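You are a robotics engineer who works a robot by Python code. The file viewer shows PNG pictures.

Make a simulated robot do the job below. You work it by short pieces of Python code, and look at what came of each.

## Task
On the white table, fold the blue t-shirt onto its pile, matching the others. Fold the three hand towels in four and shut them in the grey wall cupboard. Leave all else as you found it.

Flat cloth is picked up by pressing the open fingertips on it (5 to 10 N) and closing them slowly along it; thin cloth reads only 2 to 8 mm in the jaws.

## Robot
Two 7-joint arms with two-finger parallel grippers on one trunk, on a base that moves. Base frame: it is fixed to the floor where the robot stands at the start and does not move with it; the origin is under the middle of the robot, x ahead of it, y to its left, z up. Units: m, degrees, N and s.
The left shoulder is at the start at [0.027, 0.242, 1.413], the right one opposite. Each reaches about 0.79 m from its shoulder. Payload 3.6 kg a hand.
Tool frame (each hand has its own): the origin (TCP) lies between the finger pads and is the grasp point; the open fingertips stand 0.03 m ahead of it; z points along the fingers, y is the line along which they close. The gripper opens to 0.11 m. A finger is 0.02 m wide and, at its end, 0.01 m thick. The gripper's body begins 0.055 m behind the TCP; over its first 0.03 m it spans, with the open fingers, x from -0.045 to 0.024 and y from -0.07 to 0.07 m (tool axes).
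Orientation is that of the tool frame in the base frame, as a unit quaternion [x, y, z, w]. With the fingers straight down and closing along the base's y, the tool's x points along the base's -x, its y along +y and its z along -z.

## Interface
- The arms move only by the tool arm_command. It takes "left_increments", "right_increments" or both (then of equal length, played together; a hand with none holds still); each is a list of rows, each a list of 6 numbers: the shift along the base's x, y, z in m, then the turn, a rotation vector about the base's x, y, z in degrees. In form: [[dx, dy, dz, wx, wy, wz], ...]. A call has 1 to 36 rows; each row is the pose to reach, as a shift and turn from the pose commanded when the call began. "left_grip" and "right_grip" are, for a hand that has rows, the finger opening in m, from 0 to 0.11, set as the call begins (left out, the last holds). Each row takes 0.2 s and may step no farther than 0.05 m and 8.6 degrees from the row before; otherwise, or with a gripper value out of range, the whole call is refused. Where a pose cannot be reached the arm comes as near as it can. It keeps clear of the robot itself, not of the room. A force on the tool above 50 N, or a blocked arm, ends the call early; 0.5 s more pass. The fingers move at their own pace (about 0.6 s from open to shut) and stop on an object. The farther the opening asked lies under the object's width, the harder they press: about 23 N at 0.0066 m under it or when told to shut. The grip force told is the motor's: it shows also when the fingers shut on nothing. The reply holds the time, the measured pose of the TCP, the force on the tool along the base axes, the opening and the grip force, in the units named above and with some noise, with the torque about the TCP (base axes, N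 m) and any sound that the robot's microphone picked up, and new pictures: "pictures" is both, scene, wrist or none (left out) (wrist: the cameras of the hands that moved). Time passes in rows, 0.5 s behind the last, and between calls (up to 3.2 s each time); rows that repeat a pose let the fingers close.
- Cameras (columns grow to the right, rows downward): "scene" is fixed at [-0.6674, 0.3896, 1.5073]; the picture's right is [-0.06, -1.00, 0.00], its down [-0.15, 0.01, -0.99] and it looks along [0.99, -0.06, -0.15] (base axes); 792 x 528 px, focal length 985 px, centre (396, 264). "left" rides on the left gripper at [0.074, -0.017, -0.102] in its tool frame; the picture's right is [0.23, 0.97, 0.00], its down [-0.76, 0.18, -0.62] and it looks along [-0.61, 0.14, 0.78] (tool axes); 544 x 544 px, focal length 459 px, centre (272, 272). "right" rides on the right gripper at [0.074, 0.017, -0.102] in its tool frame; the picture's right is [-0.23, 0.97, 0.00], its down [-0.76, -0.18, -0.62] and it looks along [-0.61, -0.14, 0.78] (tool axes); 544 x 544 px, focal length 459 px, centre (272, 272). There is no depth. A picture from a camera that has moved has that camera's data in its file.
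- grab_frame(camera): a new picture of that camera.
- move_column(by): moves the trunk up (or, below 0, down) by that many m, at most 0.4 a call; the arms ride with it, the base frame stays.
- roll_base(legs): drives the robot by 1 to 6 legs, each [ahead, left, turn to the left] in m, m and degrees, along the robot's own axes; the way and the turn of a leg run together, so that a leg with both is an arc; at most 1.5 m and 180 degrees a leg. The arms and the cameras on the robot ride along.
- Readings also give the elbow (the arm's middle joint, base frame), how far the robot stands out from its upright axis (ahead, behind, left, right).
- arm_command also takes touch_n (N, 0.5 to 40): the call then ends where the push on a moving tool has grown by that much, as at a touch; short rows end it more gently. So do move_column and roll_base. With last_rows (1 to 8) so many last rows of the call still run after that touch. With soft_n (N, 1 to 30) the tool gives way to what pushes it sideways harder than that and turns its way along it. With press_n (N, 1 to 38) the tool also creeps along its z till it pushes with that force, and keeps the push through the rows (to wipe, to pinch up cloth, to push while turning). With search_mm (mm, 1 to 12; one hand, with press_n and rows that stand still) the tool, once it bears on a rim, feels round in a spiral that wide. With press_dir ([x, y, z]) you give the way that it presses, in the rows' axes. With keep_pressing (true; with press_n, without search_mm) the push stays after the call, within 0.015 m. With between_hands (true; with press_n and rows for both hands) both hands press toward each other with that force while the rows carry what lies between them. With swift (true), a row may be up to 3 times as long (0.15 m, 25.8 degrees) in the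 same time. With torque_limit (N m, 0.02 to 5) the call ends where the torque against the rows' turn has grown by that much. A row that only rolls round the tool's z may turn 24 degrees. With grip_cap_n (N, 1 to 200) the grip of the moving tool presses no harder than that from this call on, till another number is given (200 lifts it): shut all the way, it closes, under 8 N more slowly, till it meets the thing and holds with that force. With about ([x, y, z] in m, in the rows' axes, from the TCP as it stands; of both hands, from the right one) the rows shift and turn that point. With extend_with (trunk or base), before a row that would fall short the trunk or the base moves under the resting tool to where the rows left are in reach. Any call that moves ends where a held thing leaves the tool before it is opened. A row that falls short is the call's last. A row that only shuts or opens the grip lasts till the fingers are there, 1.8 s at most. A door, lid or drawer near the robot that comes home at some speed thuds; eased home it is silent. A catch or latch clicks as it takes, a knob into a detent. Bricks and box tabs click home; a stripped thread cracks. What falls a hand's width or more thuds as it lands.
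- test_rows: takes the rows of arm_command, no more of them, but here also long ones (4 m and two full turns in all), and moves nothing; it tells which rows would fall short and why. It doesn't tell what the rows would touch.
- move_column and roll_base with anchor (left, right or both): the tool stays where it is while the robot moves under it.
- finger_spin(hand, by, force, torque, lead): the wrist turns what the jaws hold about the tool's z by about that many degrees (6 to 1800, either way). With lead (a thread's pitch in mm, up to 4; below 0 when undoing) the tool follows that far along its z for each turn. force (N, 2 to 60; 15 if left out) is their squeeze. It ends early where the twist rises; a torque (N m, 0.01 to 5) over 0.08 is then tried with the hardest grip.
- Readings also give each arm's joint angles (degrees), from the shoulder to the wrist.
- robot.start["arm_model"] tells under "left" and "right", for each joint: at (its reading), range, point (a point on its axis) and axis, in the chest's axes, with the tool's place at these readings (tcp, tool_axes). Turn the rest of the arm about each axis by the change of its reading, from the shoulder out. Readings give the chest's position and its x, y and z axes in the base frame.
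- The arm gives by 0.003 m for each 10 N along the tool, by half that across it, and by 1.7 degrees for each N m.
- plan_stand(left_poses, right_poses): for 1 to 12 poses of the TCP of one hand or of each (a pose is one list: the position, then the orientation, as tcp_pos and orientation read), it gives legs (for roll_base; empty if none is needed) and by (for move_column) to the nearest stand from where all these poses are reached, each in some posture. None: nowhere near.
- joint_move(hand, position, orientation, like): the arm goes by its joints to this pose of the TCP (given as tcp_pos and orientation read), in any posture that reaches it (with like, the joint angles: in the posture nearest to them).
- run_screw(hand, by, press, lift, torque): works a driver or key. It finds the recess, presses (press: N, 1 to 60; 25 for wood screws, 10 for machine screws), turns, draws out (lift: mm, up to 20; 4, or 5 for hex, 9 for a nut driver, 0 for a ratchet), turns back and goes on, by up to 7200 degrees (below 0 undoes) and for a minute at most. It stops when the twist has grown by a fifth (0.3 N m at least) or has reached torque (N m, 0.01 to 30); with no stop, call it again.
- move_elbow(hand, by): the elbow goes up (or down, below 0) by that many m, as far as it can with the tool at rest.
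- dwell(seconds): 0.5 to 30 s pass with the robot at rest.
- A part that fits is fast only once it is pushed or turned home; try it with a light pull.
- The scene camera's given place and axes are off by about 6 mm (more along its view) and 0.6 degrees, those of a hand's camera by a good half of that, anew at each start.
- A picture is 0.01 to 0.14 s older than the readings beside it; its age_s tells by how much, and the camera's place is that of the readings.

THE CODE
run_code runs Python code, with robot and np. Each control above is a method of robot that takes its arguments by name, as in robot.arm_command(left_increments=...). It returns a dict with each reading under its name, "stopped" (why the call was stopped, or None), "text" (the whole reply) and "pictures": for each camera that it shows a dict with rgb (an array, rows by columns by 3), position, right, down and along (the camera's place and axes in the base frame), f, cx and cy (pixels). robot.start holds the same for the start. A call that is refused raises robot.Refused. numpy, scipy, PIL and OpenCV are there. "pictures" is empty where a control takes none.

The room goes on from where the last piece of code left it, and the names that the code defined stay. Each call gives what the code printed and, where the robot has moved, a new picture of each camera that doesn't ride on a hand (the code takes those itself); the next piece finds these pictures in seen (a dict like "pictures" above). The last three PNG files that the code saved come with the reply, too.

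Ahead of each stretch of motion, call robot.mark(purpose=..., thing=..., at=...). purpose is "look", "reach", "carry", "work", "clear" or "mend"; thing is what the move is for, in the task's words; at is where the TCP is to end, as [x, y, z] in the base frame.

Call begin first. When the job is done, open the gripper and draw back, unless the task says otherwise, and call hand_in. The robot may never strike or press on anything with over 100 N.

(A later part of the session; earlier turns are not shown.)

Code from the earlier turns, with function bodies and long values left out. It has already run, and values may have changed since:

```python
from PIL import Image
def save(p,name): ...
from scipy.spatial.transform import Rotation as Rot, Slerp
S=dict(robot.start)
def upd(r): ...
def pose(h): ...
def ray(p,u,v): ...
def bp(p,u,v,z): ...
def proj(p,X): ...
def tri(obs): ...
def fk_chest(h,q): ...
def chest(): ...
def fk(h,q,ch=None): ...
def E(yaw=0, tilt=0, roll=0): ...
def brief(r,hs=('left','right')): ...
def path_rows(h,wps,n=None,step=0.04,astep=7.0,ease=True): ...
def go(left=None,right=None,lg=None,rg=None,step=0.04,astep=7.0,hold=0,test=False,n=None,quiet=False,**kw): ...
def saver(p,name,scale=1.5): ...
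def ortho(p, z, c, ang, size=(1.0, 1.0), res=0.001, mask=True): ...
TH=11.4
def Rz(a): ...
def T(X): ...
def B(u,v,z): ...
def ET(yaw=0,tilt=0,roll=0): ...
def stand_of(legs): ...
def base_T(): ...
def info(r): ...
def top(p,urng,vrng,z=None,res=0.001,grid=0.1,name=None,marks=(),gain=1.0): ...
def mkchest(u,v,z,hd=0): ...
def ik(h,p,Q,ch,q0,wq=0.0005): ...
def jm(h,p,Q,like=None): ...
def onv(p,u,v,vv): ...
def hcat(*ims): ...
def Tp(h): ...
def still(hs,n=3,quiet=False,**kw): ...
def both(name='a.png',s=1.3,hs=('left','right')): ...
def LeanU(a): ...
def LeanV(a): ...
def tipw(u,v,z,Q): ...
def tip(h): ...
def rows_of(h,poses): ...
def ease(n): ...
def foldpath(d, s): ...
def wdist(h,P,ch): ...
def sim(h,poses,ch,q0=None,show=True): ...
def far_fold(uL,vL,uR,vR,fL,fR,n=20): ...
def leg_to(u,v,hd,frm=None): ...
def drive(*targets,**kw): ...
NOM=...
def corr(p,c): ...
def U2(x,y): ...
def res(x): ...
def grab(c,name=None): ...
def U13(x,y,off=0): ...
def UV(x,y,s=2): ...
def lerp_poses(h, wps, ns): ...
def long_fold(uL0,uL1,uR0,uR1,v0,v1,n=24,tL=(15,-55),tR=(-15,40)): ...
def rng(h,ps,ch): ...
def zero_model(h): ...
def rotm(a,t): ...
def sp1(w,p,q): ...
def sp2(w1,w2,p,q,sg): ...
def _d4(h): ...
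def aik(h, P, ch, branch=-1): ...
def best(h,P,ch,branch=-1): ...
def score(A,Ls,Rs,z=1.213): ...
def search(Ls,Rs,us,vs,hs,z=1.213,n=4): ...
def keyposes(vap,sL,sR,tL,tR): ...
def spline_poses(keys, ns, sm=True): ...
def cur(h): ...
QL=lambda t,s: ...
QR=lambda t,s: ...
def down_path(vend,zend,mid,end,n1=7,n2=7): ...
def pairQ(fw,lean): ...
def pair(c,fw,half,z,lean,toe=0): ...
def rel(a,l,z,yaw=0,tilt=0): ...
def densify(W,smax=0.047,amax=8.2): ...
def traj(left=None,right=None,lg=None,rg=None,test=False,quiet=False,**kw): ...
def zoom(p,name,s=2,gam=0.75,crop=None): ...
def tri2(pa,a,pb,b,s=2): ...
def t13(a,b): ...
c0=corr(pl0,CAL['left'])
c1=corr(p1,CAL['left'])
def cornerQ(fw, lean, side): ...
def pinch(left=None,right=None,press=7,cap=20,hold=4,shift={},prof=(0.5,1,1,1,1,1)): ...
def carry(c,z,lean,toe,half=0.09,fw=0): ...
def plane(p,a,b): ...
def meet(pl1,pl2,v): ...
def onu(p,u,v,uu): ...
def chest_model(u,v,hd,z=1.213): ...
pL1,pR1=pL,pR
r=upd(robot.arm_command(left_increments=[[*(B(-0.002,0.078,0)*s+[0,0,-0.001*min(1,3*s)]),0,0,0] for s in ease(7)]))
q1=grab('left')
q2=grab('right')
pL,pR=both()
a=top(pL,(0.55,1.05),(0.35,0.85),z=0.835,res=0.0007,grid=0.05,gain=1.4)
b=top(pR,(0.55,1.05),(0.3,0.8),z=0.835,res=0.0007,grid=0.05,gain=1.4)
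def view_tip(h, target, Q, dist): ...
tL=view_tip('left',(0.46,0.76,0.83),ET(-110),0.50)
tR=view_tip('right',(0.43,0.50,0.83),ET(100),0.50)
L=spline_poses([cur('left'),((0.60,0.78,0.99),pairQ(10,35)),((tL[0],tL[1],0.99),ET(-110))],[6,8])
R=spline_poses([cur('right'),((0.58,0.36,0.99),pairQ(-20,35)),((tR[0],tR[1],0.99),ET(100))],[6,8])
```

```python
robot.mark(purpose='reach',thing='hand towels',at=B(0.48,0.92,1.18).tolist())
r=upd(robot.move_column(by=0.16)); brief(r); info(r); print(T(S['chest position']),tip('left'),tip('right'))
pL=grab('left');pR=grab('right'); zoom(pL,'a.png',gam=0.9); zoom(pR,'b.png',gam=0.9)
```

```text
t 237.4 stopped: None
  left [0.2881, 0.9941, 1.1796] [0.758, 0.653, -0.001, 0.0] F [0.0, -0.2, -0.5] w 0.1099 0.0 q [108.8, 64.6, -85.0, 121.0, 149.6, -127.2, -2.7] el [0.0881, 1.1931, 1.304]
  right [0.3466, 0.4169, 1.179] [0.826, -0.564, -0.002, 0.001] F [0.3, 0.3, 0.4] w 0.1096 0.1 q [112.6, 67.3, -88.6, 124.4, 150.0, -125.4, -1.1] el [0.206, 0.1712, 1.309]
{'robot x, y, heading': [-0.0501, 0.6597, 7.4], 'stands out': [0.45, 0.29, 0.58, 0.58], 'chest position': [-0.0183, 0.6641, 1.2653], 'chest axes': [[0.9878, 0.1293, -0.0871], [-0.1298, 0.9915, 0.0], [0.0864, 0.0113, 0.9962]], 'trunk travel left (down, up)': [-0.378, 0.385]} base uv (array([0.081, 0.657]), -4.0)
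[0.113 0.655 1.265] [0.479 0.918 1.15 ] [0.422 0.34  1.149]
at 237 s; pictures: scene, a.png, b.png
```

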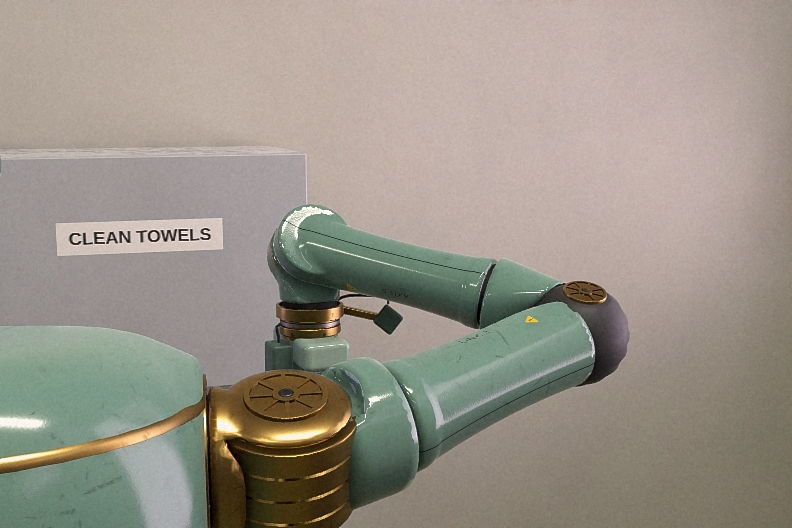

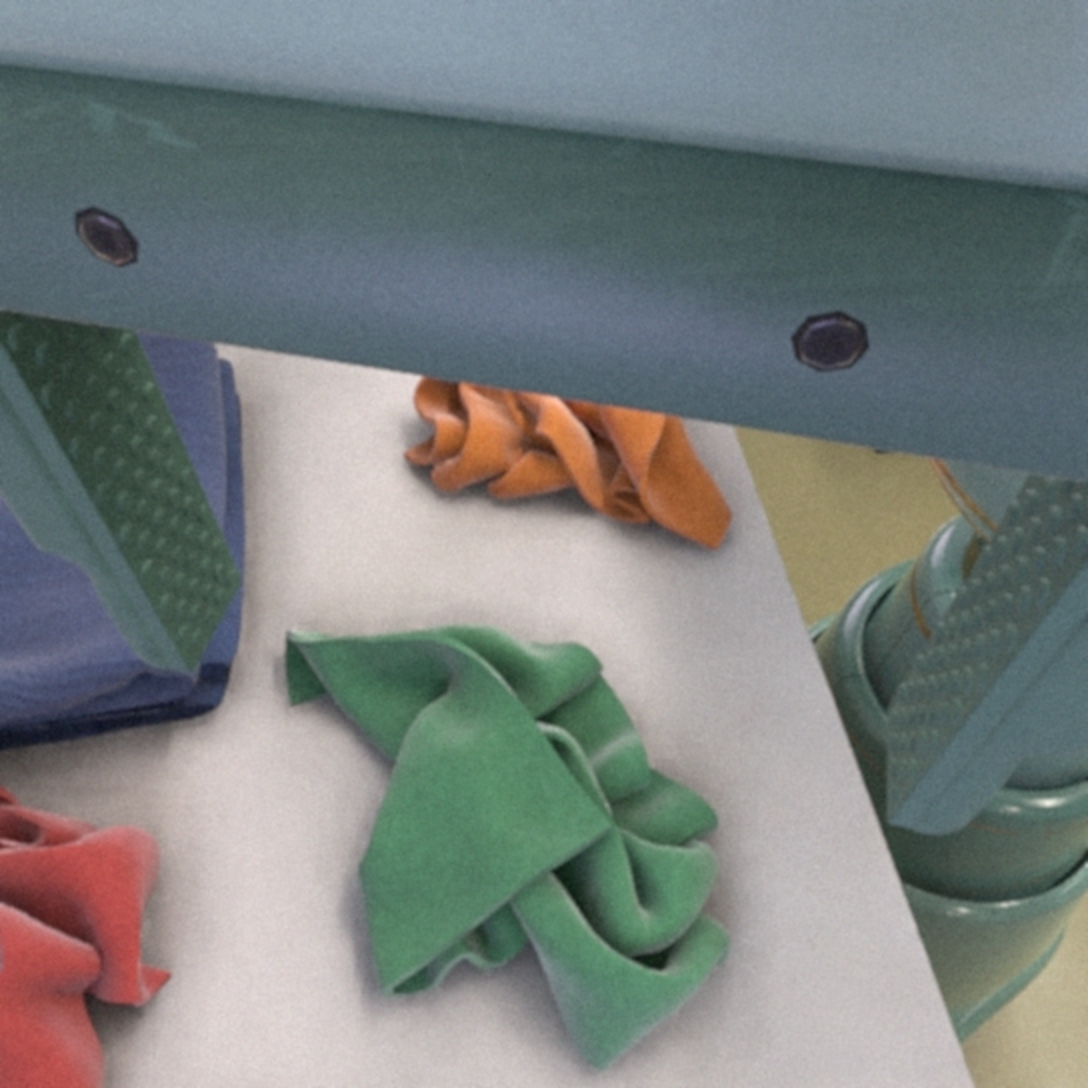

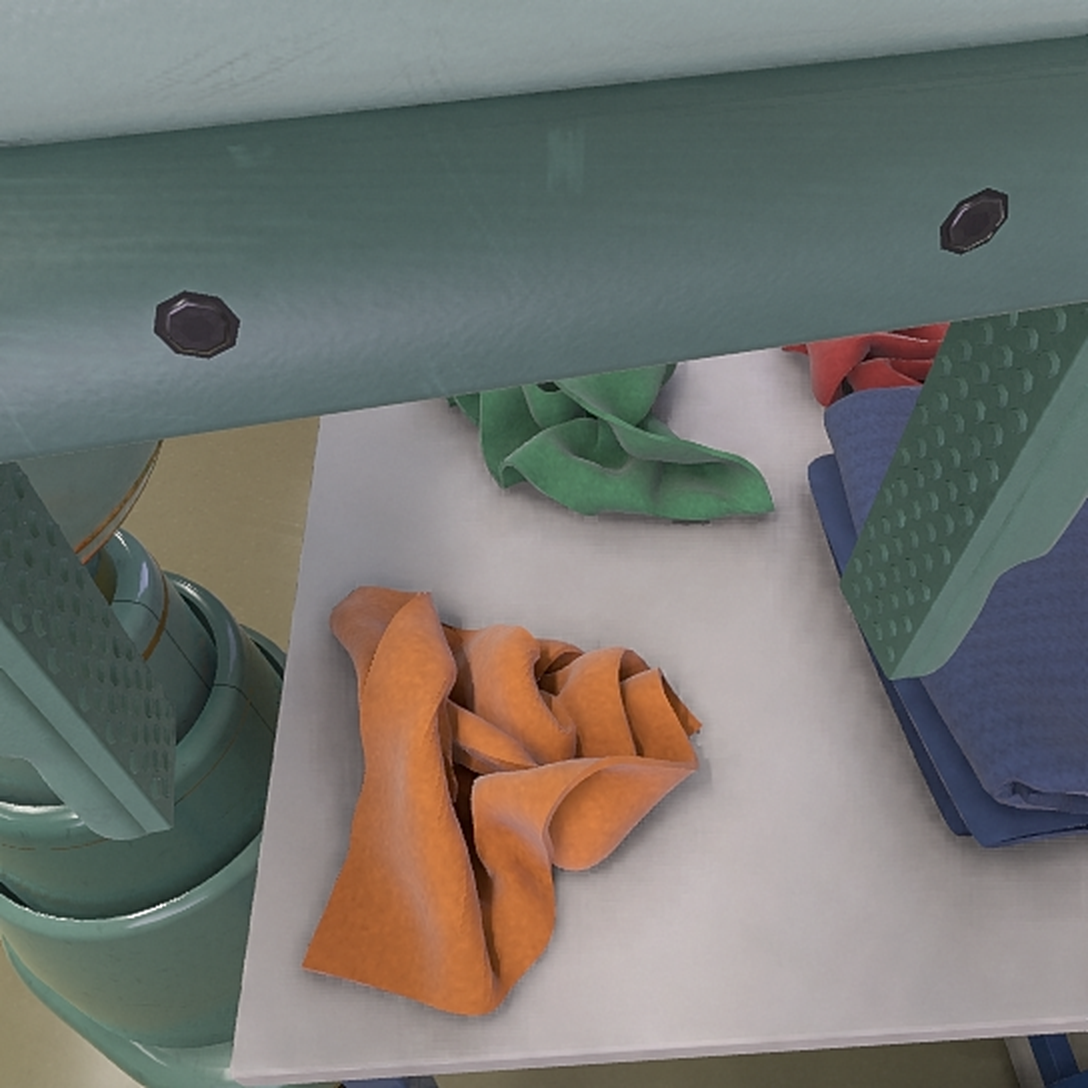

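```python
def triN(*obs):
    X,e=tri([(p,*UV(*xy)) for p,xy in obs]); return T(X),e
gL,gR=pL,pR
print('green flap corner',triN((pL,(612,828)),(c1,(448,634))))
print('green fold by pile',triN((pL,(288,635)),(pR,(773,510)),(c1,(670,762))))
for z in (0.80,0.81,0.82): print('green tip',T(bp(pL,*UV(292,705),z)),'other',T(bp(pL,*UV(600,1068),z)),T(bp(pL,*UV(392,992),z)))
print('green mid edge',triN((pL,(460,645)),(pR,(610,420))))
print('orange c1',T(bp(pR,*UV(303,967),0.803)))
print('orange c2',triN((pR,(430,593)),(pL,(668,415)),(c1,(411,872))))
print('orange c3',triN((pR,(697,768)),(c1,(652,992)),(c0,(285,845))))
print('orange c4',triN((pR,(702,727)),(pL,(407,457)),(c0,(245,841))))
def crop(p,box,s=4,gam=0.9):
    im=Image.fromarray(p['rgb']).rotate(180).crop([b//2 for b in box]); im=im.resize((im.width*s,im.height*s),Image.LANCZOS)
    return np.clip(255*(np.array(im)/255.)**gam,0,255).astype(np.uint8)
Image.fromarray(hcat(crop(pR,(280,560,730,1040)),crop(c1,(360,560,700,800),3))).save('a.png')
```

```text
green flap corner (array([0.433, 0.827, 0.843]), [[-1.0, -0.0], [-0.5, 0.0]])
green fold by pile (array([0.601, 0.672, 0.806]), [[-4.2, -0.8], [-0.5, 3.2], [-2.9, -1.9]])
green tip [0.603 0.716 0.8  ] other [0.454 0.922 0.8  ] [0.548 0.878 0.8  ]
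green tip [0.6   0.721 0.81 ] other [0.454 0.923 0.81 ] [0.546 0.88  0.81 ]
green tip [0.598 0.727 0.82 ] other [0.455 0.925 0.82 ] [0.545 0.883 0.82 ]
green mid edge (array([0.496, 0.717, 0.847]), [[-4.4, -0.0], [-3.6, 0.2]])
orange c1 [0.311 0.393 0.803]
orange c2 (array([0.366, 0.573, 0.867]), [[7.6, 4.6], [7.8, -1.1], [1.0, -2.9]])
orange c3 (array([0.52 , 0.491, 0.804]), [[-1.5, 6.2], [-1.9, -1.9], [-2.0, -3.6]])
orange c4 (array([0.529, 0.52 , 0.795]), [[-1.4, 5.4], [-1.1, -0.7], [-4.5, -1.2]])
at 237 s; pictures: a.png
```

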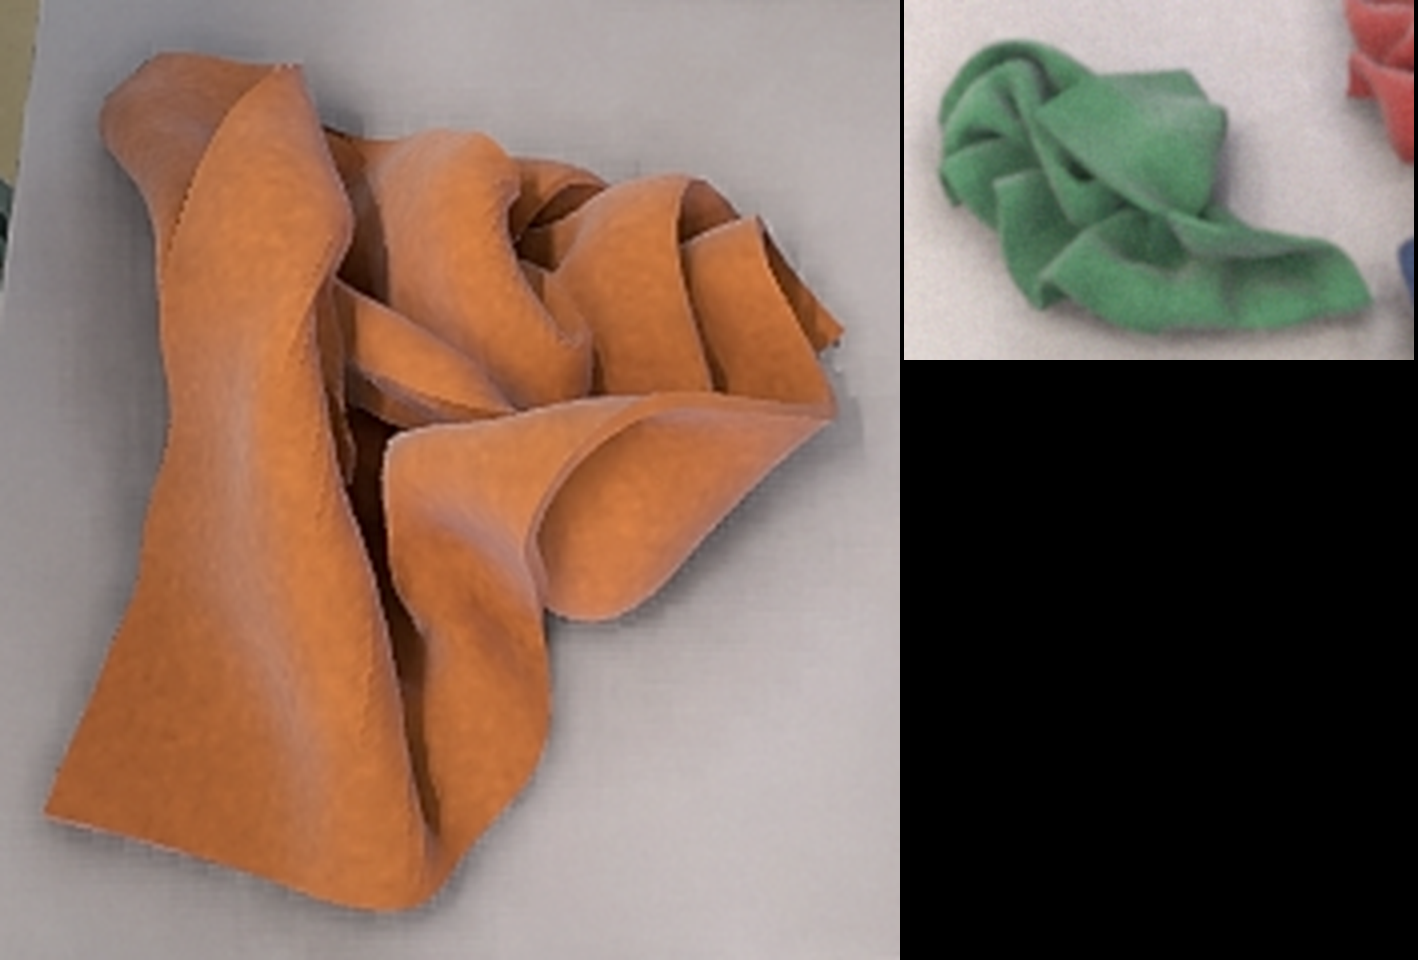

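```python
def chest_model(u,v,hd,z=1.265):
    pitch=np.interp(z,[0.886,1.105,1.213,1.265,1.413,1.65],[24,13.45,7.15,5.0,1.2,0]); ah=np.interp(z,[0.886,1.105,1.213,1.265,1.413,1.65],[0.14,0.083,0.045,0.032,0.0115,0.005])
    R=(Rz(TH+hd)*Rot.from_euler('y',pitch,degrees=True)).as_matrix()
    return B(u,v,z)+Rz(TH+hd).apply([ah,0,0]),R
print(search([tipw(0.44,0.825,0.84,ET(-108)),tipw(0.44,0.825,0.84,LeanU(45)*ET(-108))],[tipw(0.59,0.705,0.80,ET(90))],(0.04,0.08,0.12),np.arange(0.66,1.0,0.04),(-10,0,10,20),1.265,6))
```

```text
[(np.float64(44.3), (0.12, 0.66, 20.0)), (np.float64(41.9), (0.12, 0.74, 10.0)), (np.float64(40.7), (0.12, 0.7, 10.0)), (np.float64(40.3), (0.08, 0.66, 20.0)), (np.float64(39.8), (0.12, 0.78, 0.0)), (np.float64(39.5), (0.08, 0.74, 10.0))]
at 237 s; pictures: none, as the robot has not moved
```

```python
robot.mark(purpose='reach',thing='green hand towel',at=B(0.59,0.705,0.83).tolist())
drive((0.09,0.76,5))
L=[tipw(0.435,0.86,0.93,ET(-105))]; R=[tipw(0.565,0.665,0.92,ET(80))]
if 'every' in go(left=L,right=R,test=True):
    go(left=L,right=R)
    pL=grab('left');pR=grab('right'); zoom(pL,'a.png',gam=0.9); zoom(pR,'b.png',gam=0.9)
```

```text
t 239.3 stopped: None
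  left [0.2192, 1.1461, 1.1808] [0.705, 0.709, -0.001, 0.001] F [-0.2, -0.2, -0.3] w 0.1099 0.2 q [108.9, 64.6, -85.0, 121.0, 149.7, -127.2, -2.6] el [-0.0101, 1.313, 1.3052]
  right [0.3672, 0.5853, 1.1797] [0.867, -0.498, -0.001, 0.0] F [0.0, 0.4, -0.1] w 0.1096 0.1 q [112.7, 67.3, -88.6, 124.4, 150.1, -125.5, -1.0] el [0.267, 0.3209, 1.3091]
base (array([0.088, 0.764]), 4.6) stands out [0.45, 0.3, 0.58, 0.58]
9 every row is in reach
t 241.4 stopped: None
  left [0.2563, 0.9287, 0.9595] [0.726, 0.688, 0.0, -0.001] F [-0.2, 0.0, -0.1] w 0.1099 0.0 q [78.6, 26.5, -94.7, 116.5, 104.2, -104.1, 14.4] el [0.154, 1.1979, 1.1791]
  right [0.422, 0.764, 0.9499] [0.716, -0.698, 0.001, 0.003] F [-0.1, 0.4, 0.3] w 0.1096 0.1 q [82.2, 31.9, -95.3, 96.0, 106.7, -95.4, 19.6] el [0.3559, 0.489, 1.199]
  ! left joints allow a turn about the tool's z of: [190.0, -160.0]
  ! right joints allow a turn about the tool's z of: [170.0, -200.0]
at 241 s; pictures: scene, a.png, b.png
```

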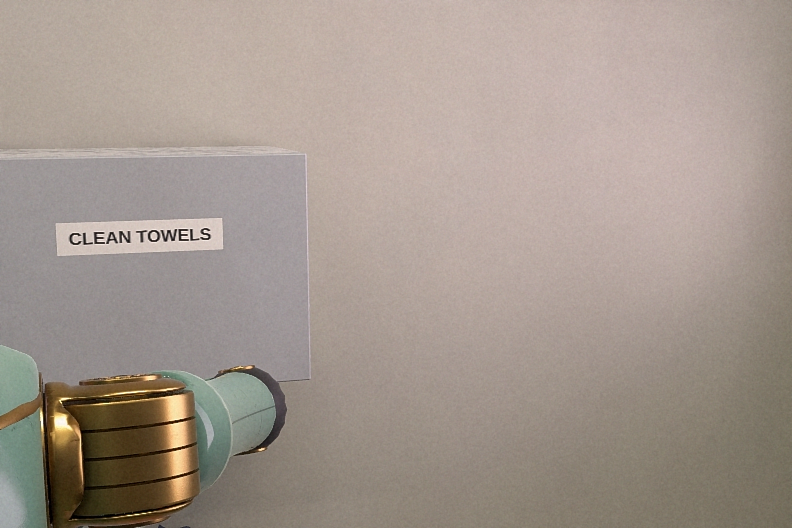

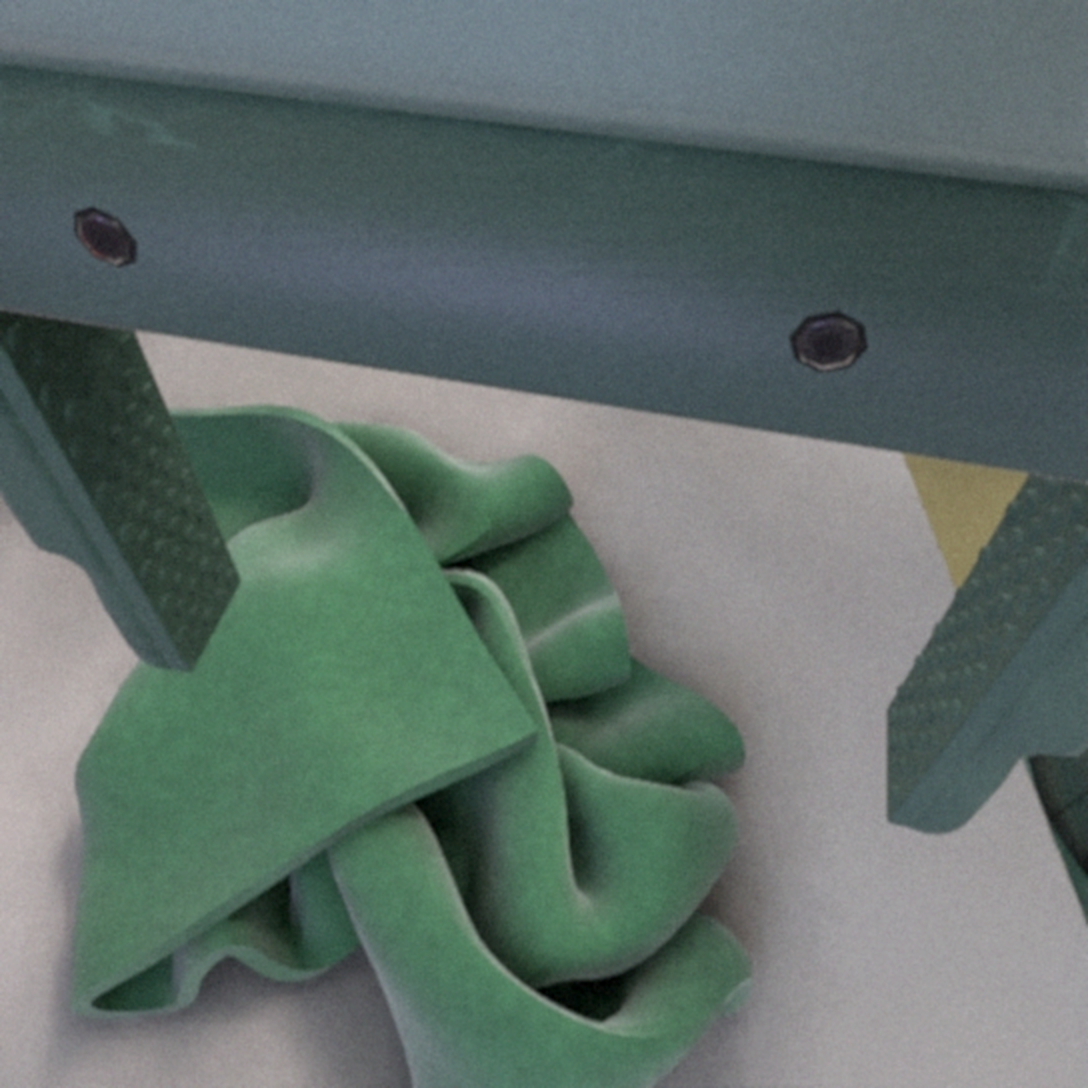

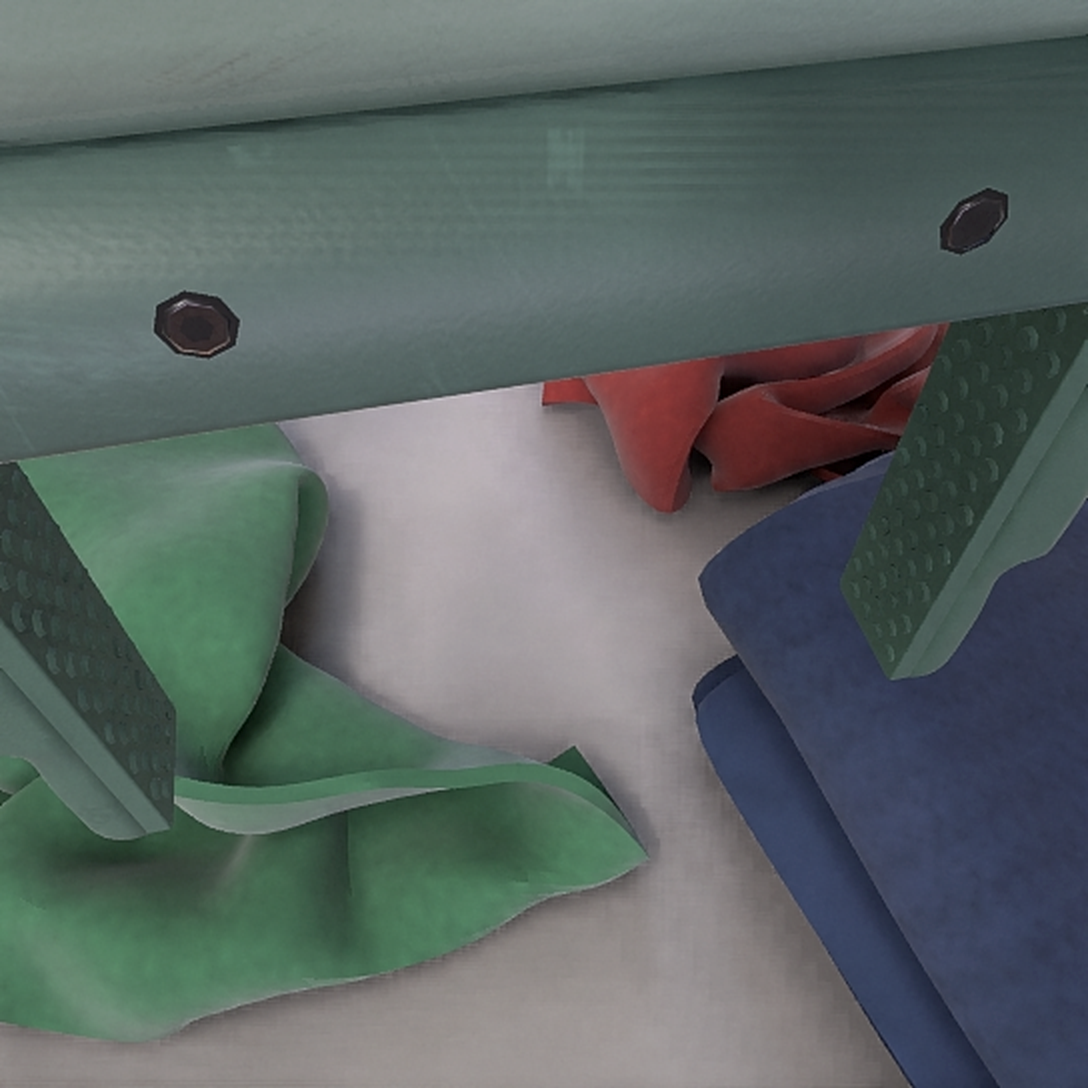

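```python
print('G1',triN((gL,(612,826)),(pL,(537,733)),(c1,(448,634))))
print('G1 LL',triN((gL,(612,826)),(pL,(537,733))))
print('B cross',triN((gL,(552,872)),(pL,(412,803))))
print('wall top',triN((gL,(556,727)),(pL,(470,572))))
print('wall join',triN((gL,(616,828)),(pL,(556,745))))
print('B end',triN((gL,(392,992)),(pL,(85,1010))))
print('G2',triN((gL,(292,705)),(pR,(575,746))))
def Qza(zdir,xdir):
    z=B(*zdir); z/=np.linalg.norm(z); x=B(*xdir); x=x-z*(x@z); x/=np.linalg.norm(x)
    return Rot.from_matrix(np.stack([x,np.cross(z,x),z],1))
def flatQ(head,tilt,camside):
    # fingers toward heading `head`, tilt from vertical; closing axis in that vertical plane; camside +1: camera to the left of the fingers
    a=np.radians(head); t=np.radians(tilt)
    return Qza((np.sin(t)*np.cos(a),np.sin(t)*np.sin(a),-np.cos(t)),(-np.sin(a)*camside,np.cos(a)*camside,0))
ch=chest()
for cs in (1,-1):
    print(cs,best('left',tipw(0.452,0.82,0.835,flatQ(-66,50,cs)),ch))
print(S['left_joint angles'])
```

```text
G1 (array([0.433, 0.826, 0.844]), [[-0.6, 0.7], [-1.2, -1.4], [-0.7, 0.1]])
G1 LL (array([0.434, 0.828, 0.849]), [[-0.3, 0.5], [0.7, -0.8]])
B cross (array([0.466, 0.844, 0.843]), [[-0.3, 1.2], [0.8, -2.1]])
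wall top (array([0.454, 0.765, 0.832]), [[-0.0, 0.1], [0.1, -0.1]])
wall join (array([0.429, 0.82 , 0.824]), [[-0.5, 0.7], [1.0, -1.1]])
B end (array([0.546, 0.881, 0.815]), [[0.0, 0.1], [-0.0, -0.2]])
G2 (array([0.601, 0.711, 0.791]), [[-3.6, 0.1], [-6.1, 3.2]])
1 (np.float64(52.427290396247635), array([   9.409,   29.427,  -40.   ,  110.171,   67.76 ,  -58.343, -110.582]), array([0.151, 1.147, 0.986]))
-1 (np.float64(52.42729039624764), array([  9.409,  29.427, -40.   , 110.171,  67.757, -58.347,  69.421]), array([0.151, 1.147, 0.986]))
[78.6, 26.5, -94.7, 116.5, 104.2, -104.1, 14.4]
at 241 s; pictures: none, as the robot has not moved
```

```python
def zdir(Q): return T(Q.apply([0,0,1]))
Qg=flatQ(-66,50,1); Eg=np.array([0.450,0.834,0.845])
pre=Eg-0.02*zdir(Qg)
L=spline_poses([cur('left'),(Eg-0.06*zdir(Qg)+[0,0,0.02],flatQ(-66,42,1)),(pre,Qg)],[17,3])
R=spline_poses([cur('right'),((0.55,0.60,0.98),ET(75))],[20])
if traj(L,R,test=True):
    robot.mark(purpose='reach',thing='green hand towel',at=B(*Eg).tolist())
    traj(L,R,lg=0.036)
    pL=grab('left');pR=grab('right'); zoom(pL,'a.png',gam=0.9); zoom(pR,'b.png',gam=0.9)
    print(proj(pL,B(*Eg))*-2+1087,proj(pL,B(0.433,0.827,0.846))*-2+1087)
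```

```text
21 every row is in reach
t 246.1 stopped: None
  left [0.2537, 0.9388, 0.8779] [0.865, 0.272, 0.127, 0.403] F [1.3, 0.9, -1.1] w 0.036 0.0 q [46.6, 50.9, -87.1, 116.2, 54.0, -27.4, -84.1] el [-0.0038, 1.266, 1.1]
  right [0.4214, 0.697, 1.0107] [-0.684, 0.73, 0.001, 0.001] F [0.2, 0.3, 0.0] w 0.1096 0.1 q [89.5, 45.4, -94.6, 108.0, 114.5, -100.0, 24.1] el [0.3411, 0.4209, 1.2381]
  ! left joints allow a turn about the tool's z of: [210.0, -290.0]
  ! right joints allow a turn about the tool's z of: [170.0, -220.0]
[[531.422 747.741]] [[551.033 657.979]]
at 246 s; pictures: scene, a.png, b.png
```

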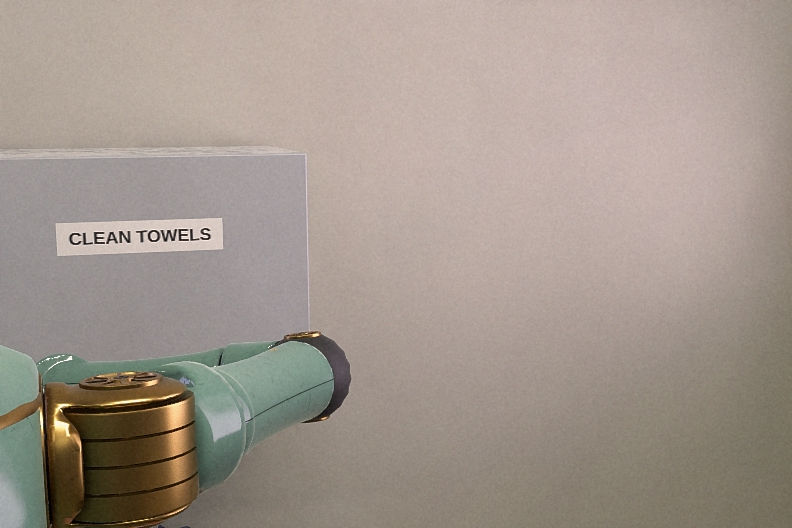

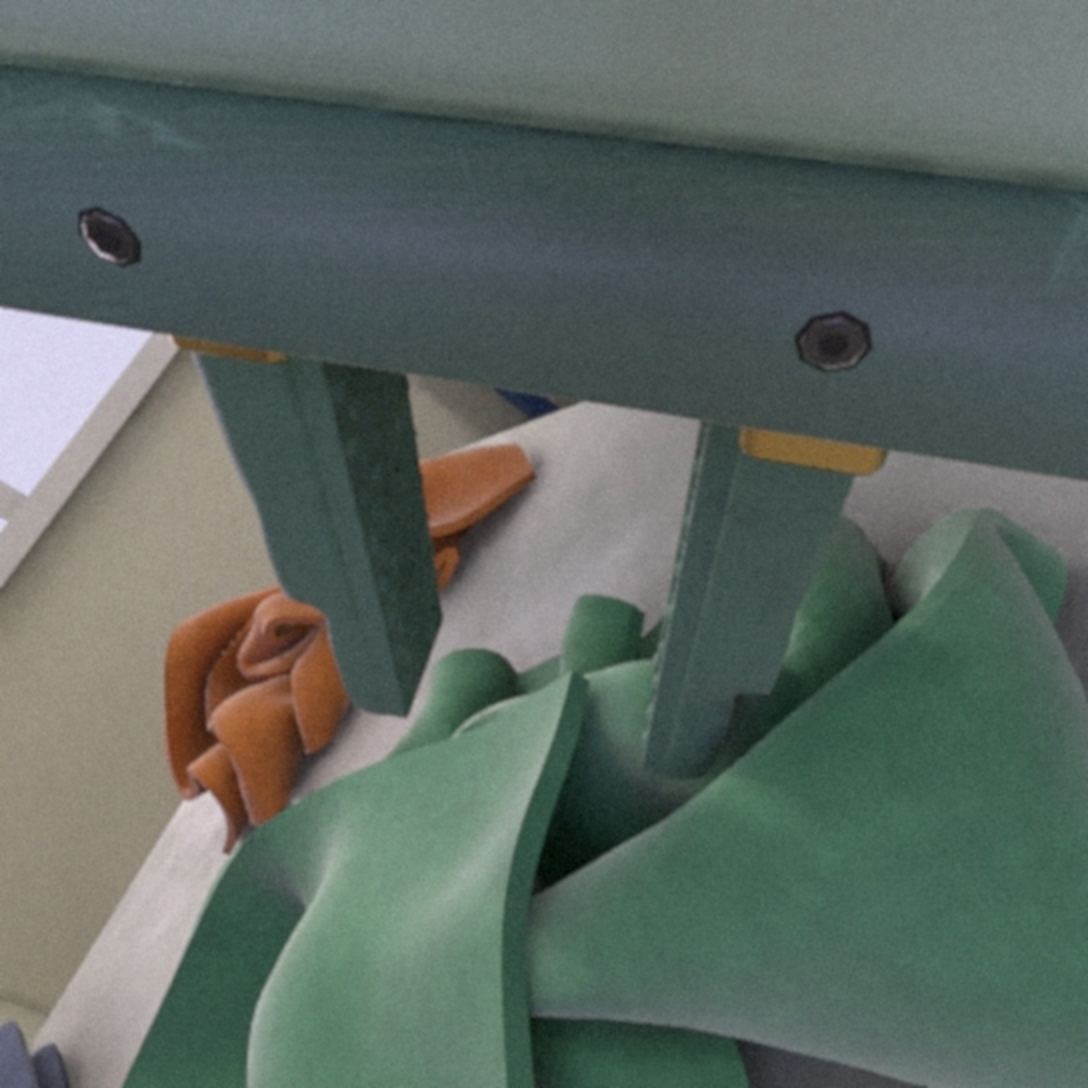

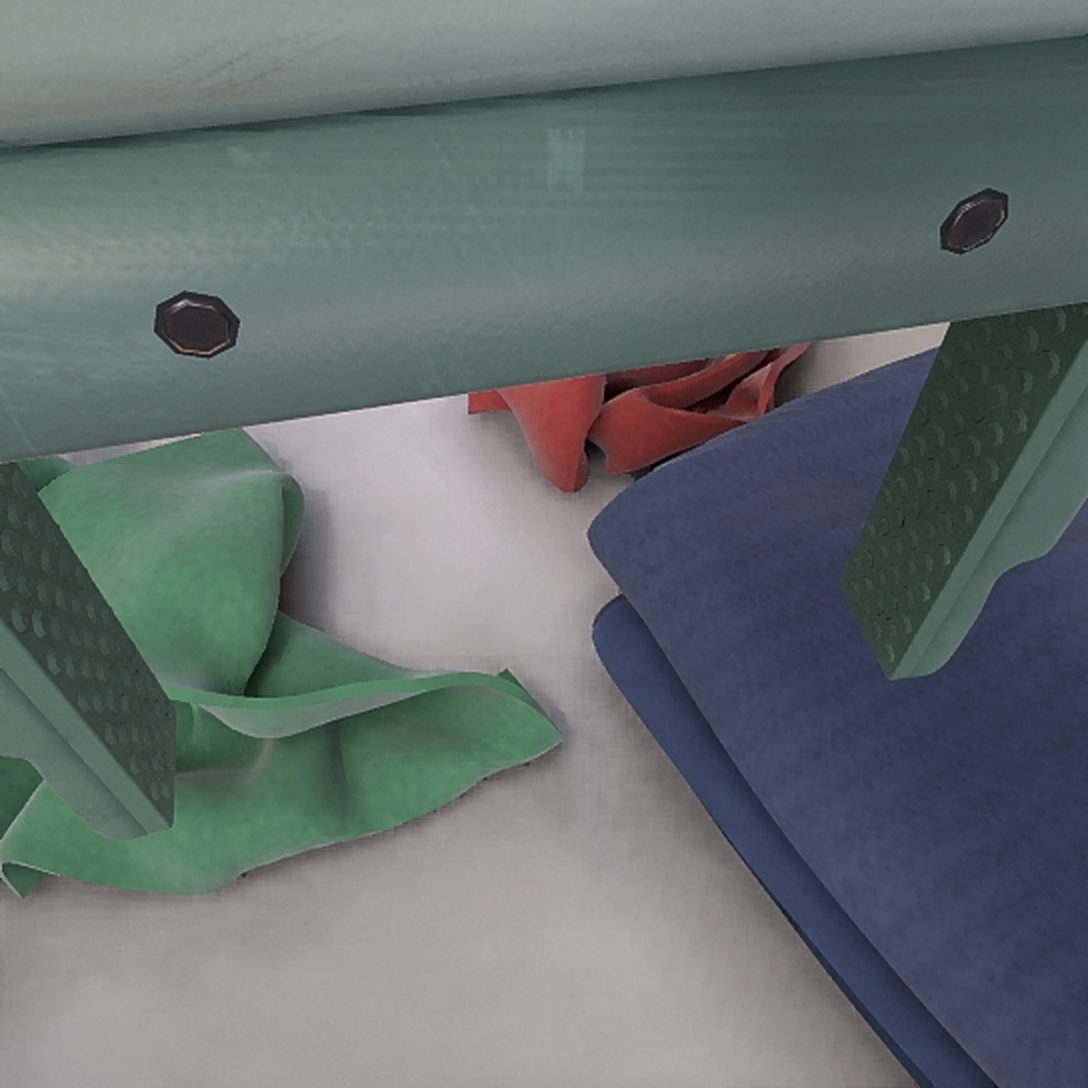

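```python
go(left=[tipw(*(Eg+0.024*zdir(Qg)+[0.001,0,0]),Qg)],step=0.015,quiet=True)
q1=grab('left')
still(['left'],4,left_grip=0.0)
q2=grab('left')
def side(ps,name='a.png',n=707): Image.fromarray(hcat(*[np.array(Image.fromarray(p['rgb']).rotate(180).resize((n,n),Image.LANCZOS)) for p in ps])).save(name)
side([q1,q2])
```

```text
t 248.8 stopped: None
  left [0.2749, 0.91, 0.8481] [0.863, 0.274, 0.131, 0.404] F [1.1, 1.1, -0.9] w 0.0029 22.5 q [43.9, 42.7, -86.0, 108.1, 50.1, -27.1, -82.8] el [0.016, 1.2371, 1.0711]
  ! left joints allow a turn about the tool's z of: [210.0, -300.0]
at 249 s; pictures: scene, a.png
```

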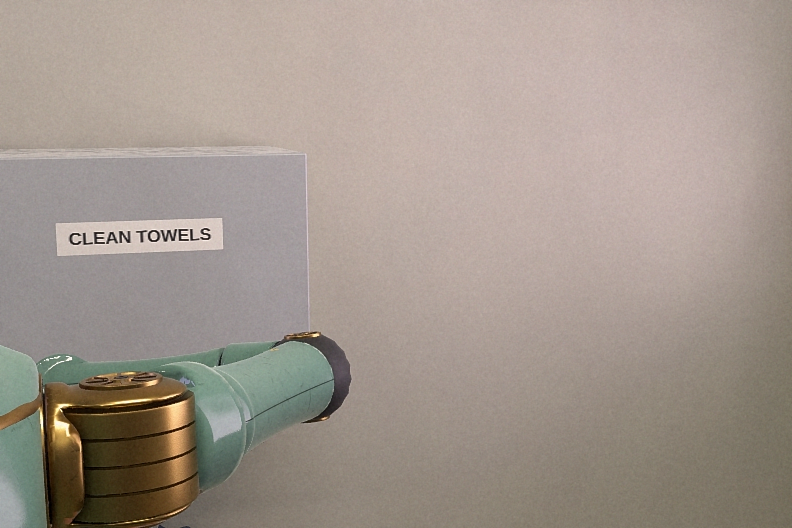

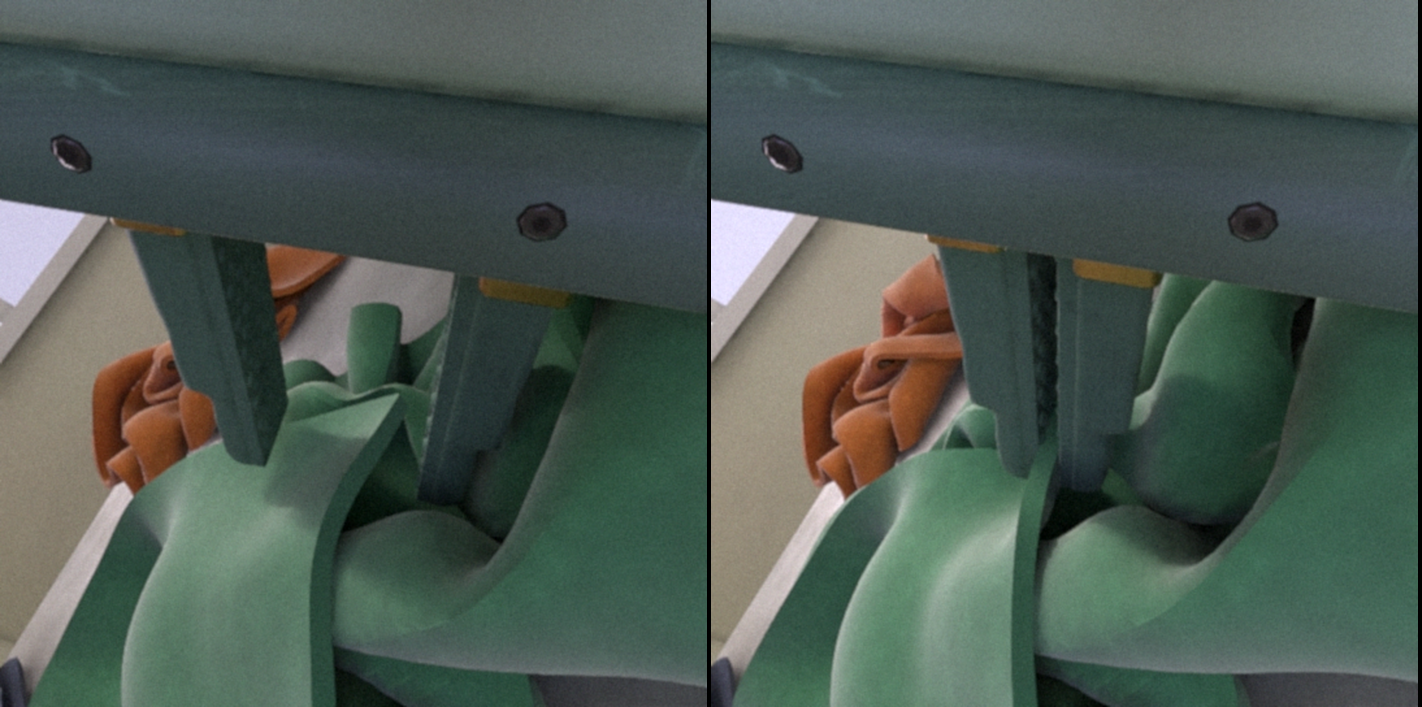

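```python
def hangQ(h,head,tilt,camtop):
    # fingers toward heading, tilt from vertical, closing axis level; camera above (camtop) or below
    a=np.radians(head); t=np.radians(tilt); z=(np.sin(t)*np.cos(a),np.sin(t)*np.sin(a),-np.cos(t)); up=np.array((np.cos(t)*np.cos(a),np.cos(t)*np.sin(a),np.sin(t)))
    return Qza(z,up if camtop else -up)
QLh=hangQ('left',-80,55,False); QRv=hangQ('right',65,80,True)
L=spline_poses([cur('left'),((0.455,0.835,0.92),flatQ(-68,52,1)),((0.47,0.96,1.27),QLh)],[4,16])
R=spline_poses([cur('right'),((0.50,0.60,1.01),ET(100,-10)),((0.42,0.66,1.05),QRv)],[4,16])
print(best('right',R[-1],chest()),best('left',L[-1],chest()))
if traj(L,R,test=True):
    robot.mark(purpose='work',thing='green hand towel',at=L[-1][0].tolist())
    traj(L,R)
    pL=grab('left');pR=grab('right'); zoom(pL,'a.png',gam=0.9); zoom(pR,'b.png',gam=0.9)
```

```text
(np.float64(3.8810561093041684), array([  94.67 ,   80.264, -140.   ,  142.448,  -89.035,  -25.47 ,  -27.281]), array([0.259, 0.228, 1.241])) (np.float64(13.84422371442372), array([  63.968,   51.399,  -20.   ,  115.551,  150.156, -106.543,   12.388]), array([0.286, 1.259, 1.183]))
36 right hand would fall short: row 12, 13, 14, 15, 16, 17, 18, 19, 20, 21, 22, 23, 24, 25, 26, 27, 28, 29, 30, 31, 32, 33, 34, 35, 36 (row 12: joint 4 at its end (1 is at the shoulder); short by 0.005 m and 4.0 degrees; another posture of the arm reaches the last pose; with extend_with the robot looks for a place from which the rows are in reach)
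at 249 s; pictures: scene
```

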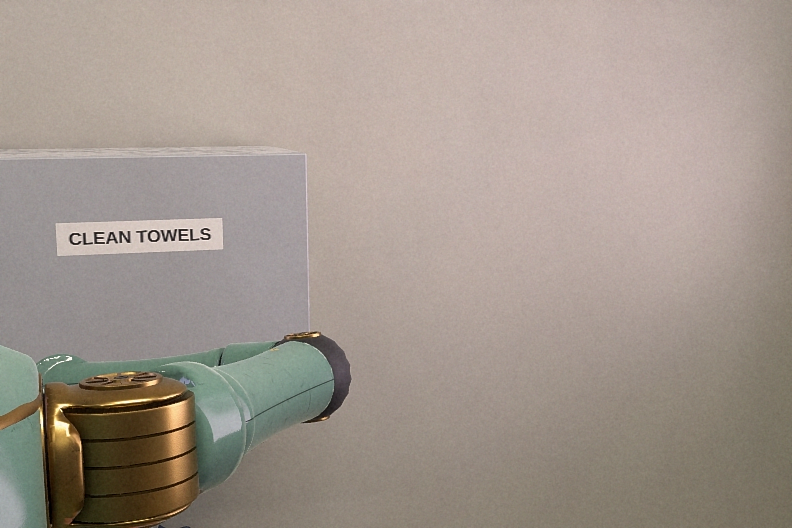

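```python
L=spline_poses([cur('left'),((0.455,0.835,0.92),flatQ(-68,52,1)),((0.47,0.96,1.27),QLh)],[4,16])
R=spline_poses([cur('right'),((0.54,0.62,1.0),ET(78,8)),((0.50,0.66,1.06),ET(85,35))],[4,16])
if traj(L,R,test=True):
    robot.mark(purpose='carry',thing='green hand towel',at=B(0.47,1.55,1.29).tolist())
    traj(L,R)
    pR0=grab('right')
    drive((0.05,1.38,0))
    print(tip('left'),tip('right'))
    pL=grab('left');pR=grab('right'); side([pL,pR0],'a.png'); zoom(pR,'b.png',gam=0.9)
```

```text
21 every row is in reach
t 254.1 stopped: None
  left [0.2621, 1.0564, 1.2867] [0.5, 0.733, -0.261, 0.381] F [1.4, 0.9, -1.5] w 0.0029 23.0 q [99.3, 69.7, -69.1, 115.7, 157.0, -78.2, -14.7] el [-0.0341, 1.3191, 1.2839]
  right [0.3617, 0.7293, 1.0842] [0.711, -0.635, -0.223, -0.203] F [-0.3, 0.2, 0.6] w 0.1096 0.1 q [79.2, 61.8, -76.4, 125.6, 114.4, -71.2, -0.1] el [0.2899, 0.343, 1.223]
  ! left joints allow a turn about the tool's z of: [220.0, -190.0]
  ! right joints allow a turn about the tool's z of: [180.0, -180.0]
t 258.6 stopped: None
  left [0.1237, 1.6176, 1.2868] [0.528, 0.712, -0.276, 0.37] F [1.6, 0.7, -1.6] w 0.0029 22.8 q [99.3, 69.6, -69.1, 115.7, 156.9, -78.2, -14.7] el [-0.151, 1.9042, 1.284]
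  right [0.1955, 1.2829, 1.0845] [0.685, -0.663, -0.215, -0.212] F [-0.4, 0.1, 0.4] w 0.1096 0.0 q [79.2, 61.9, -76.3, 125.7, 114.5, -71.2, -0.1] el [0.0929, 0.9048, 1.223]
base (array([0.048, 1.371]), 0.4) stands out [0.47, 0.3, 0.59, 0.57]
[0.443 1.537 1.27 ] [0.448 1.236 1.06 ]
at 259 s; pictures: scene, a.png, b.png
```

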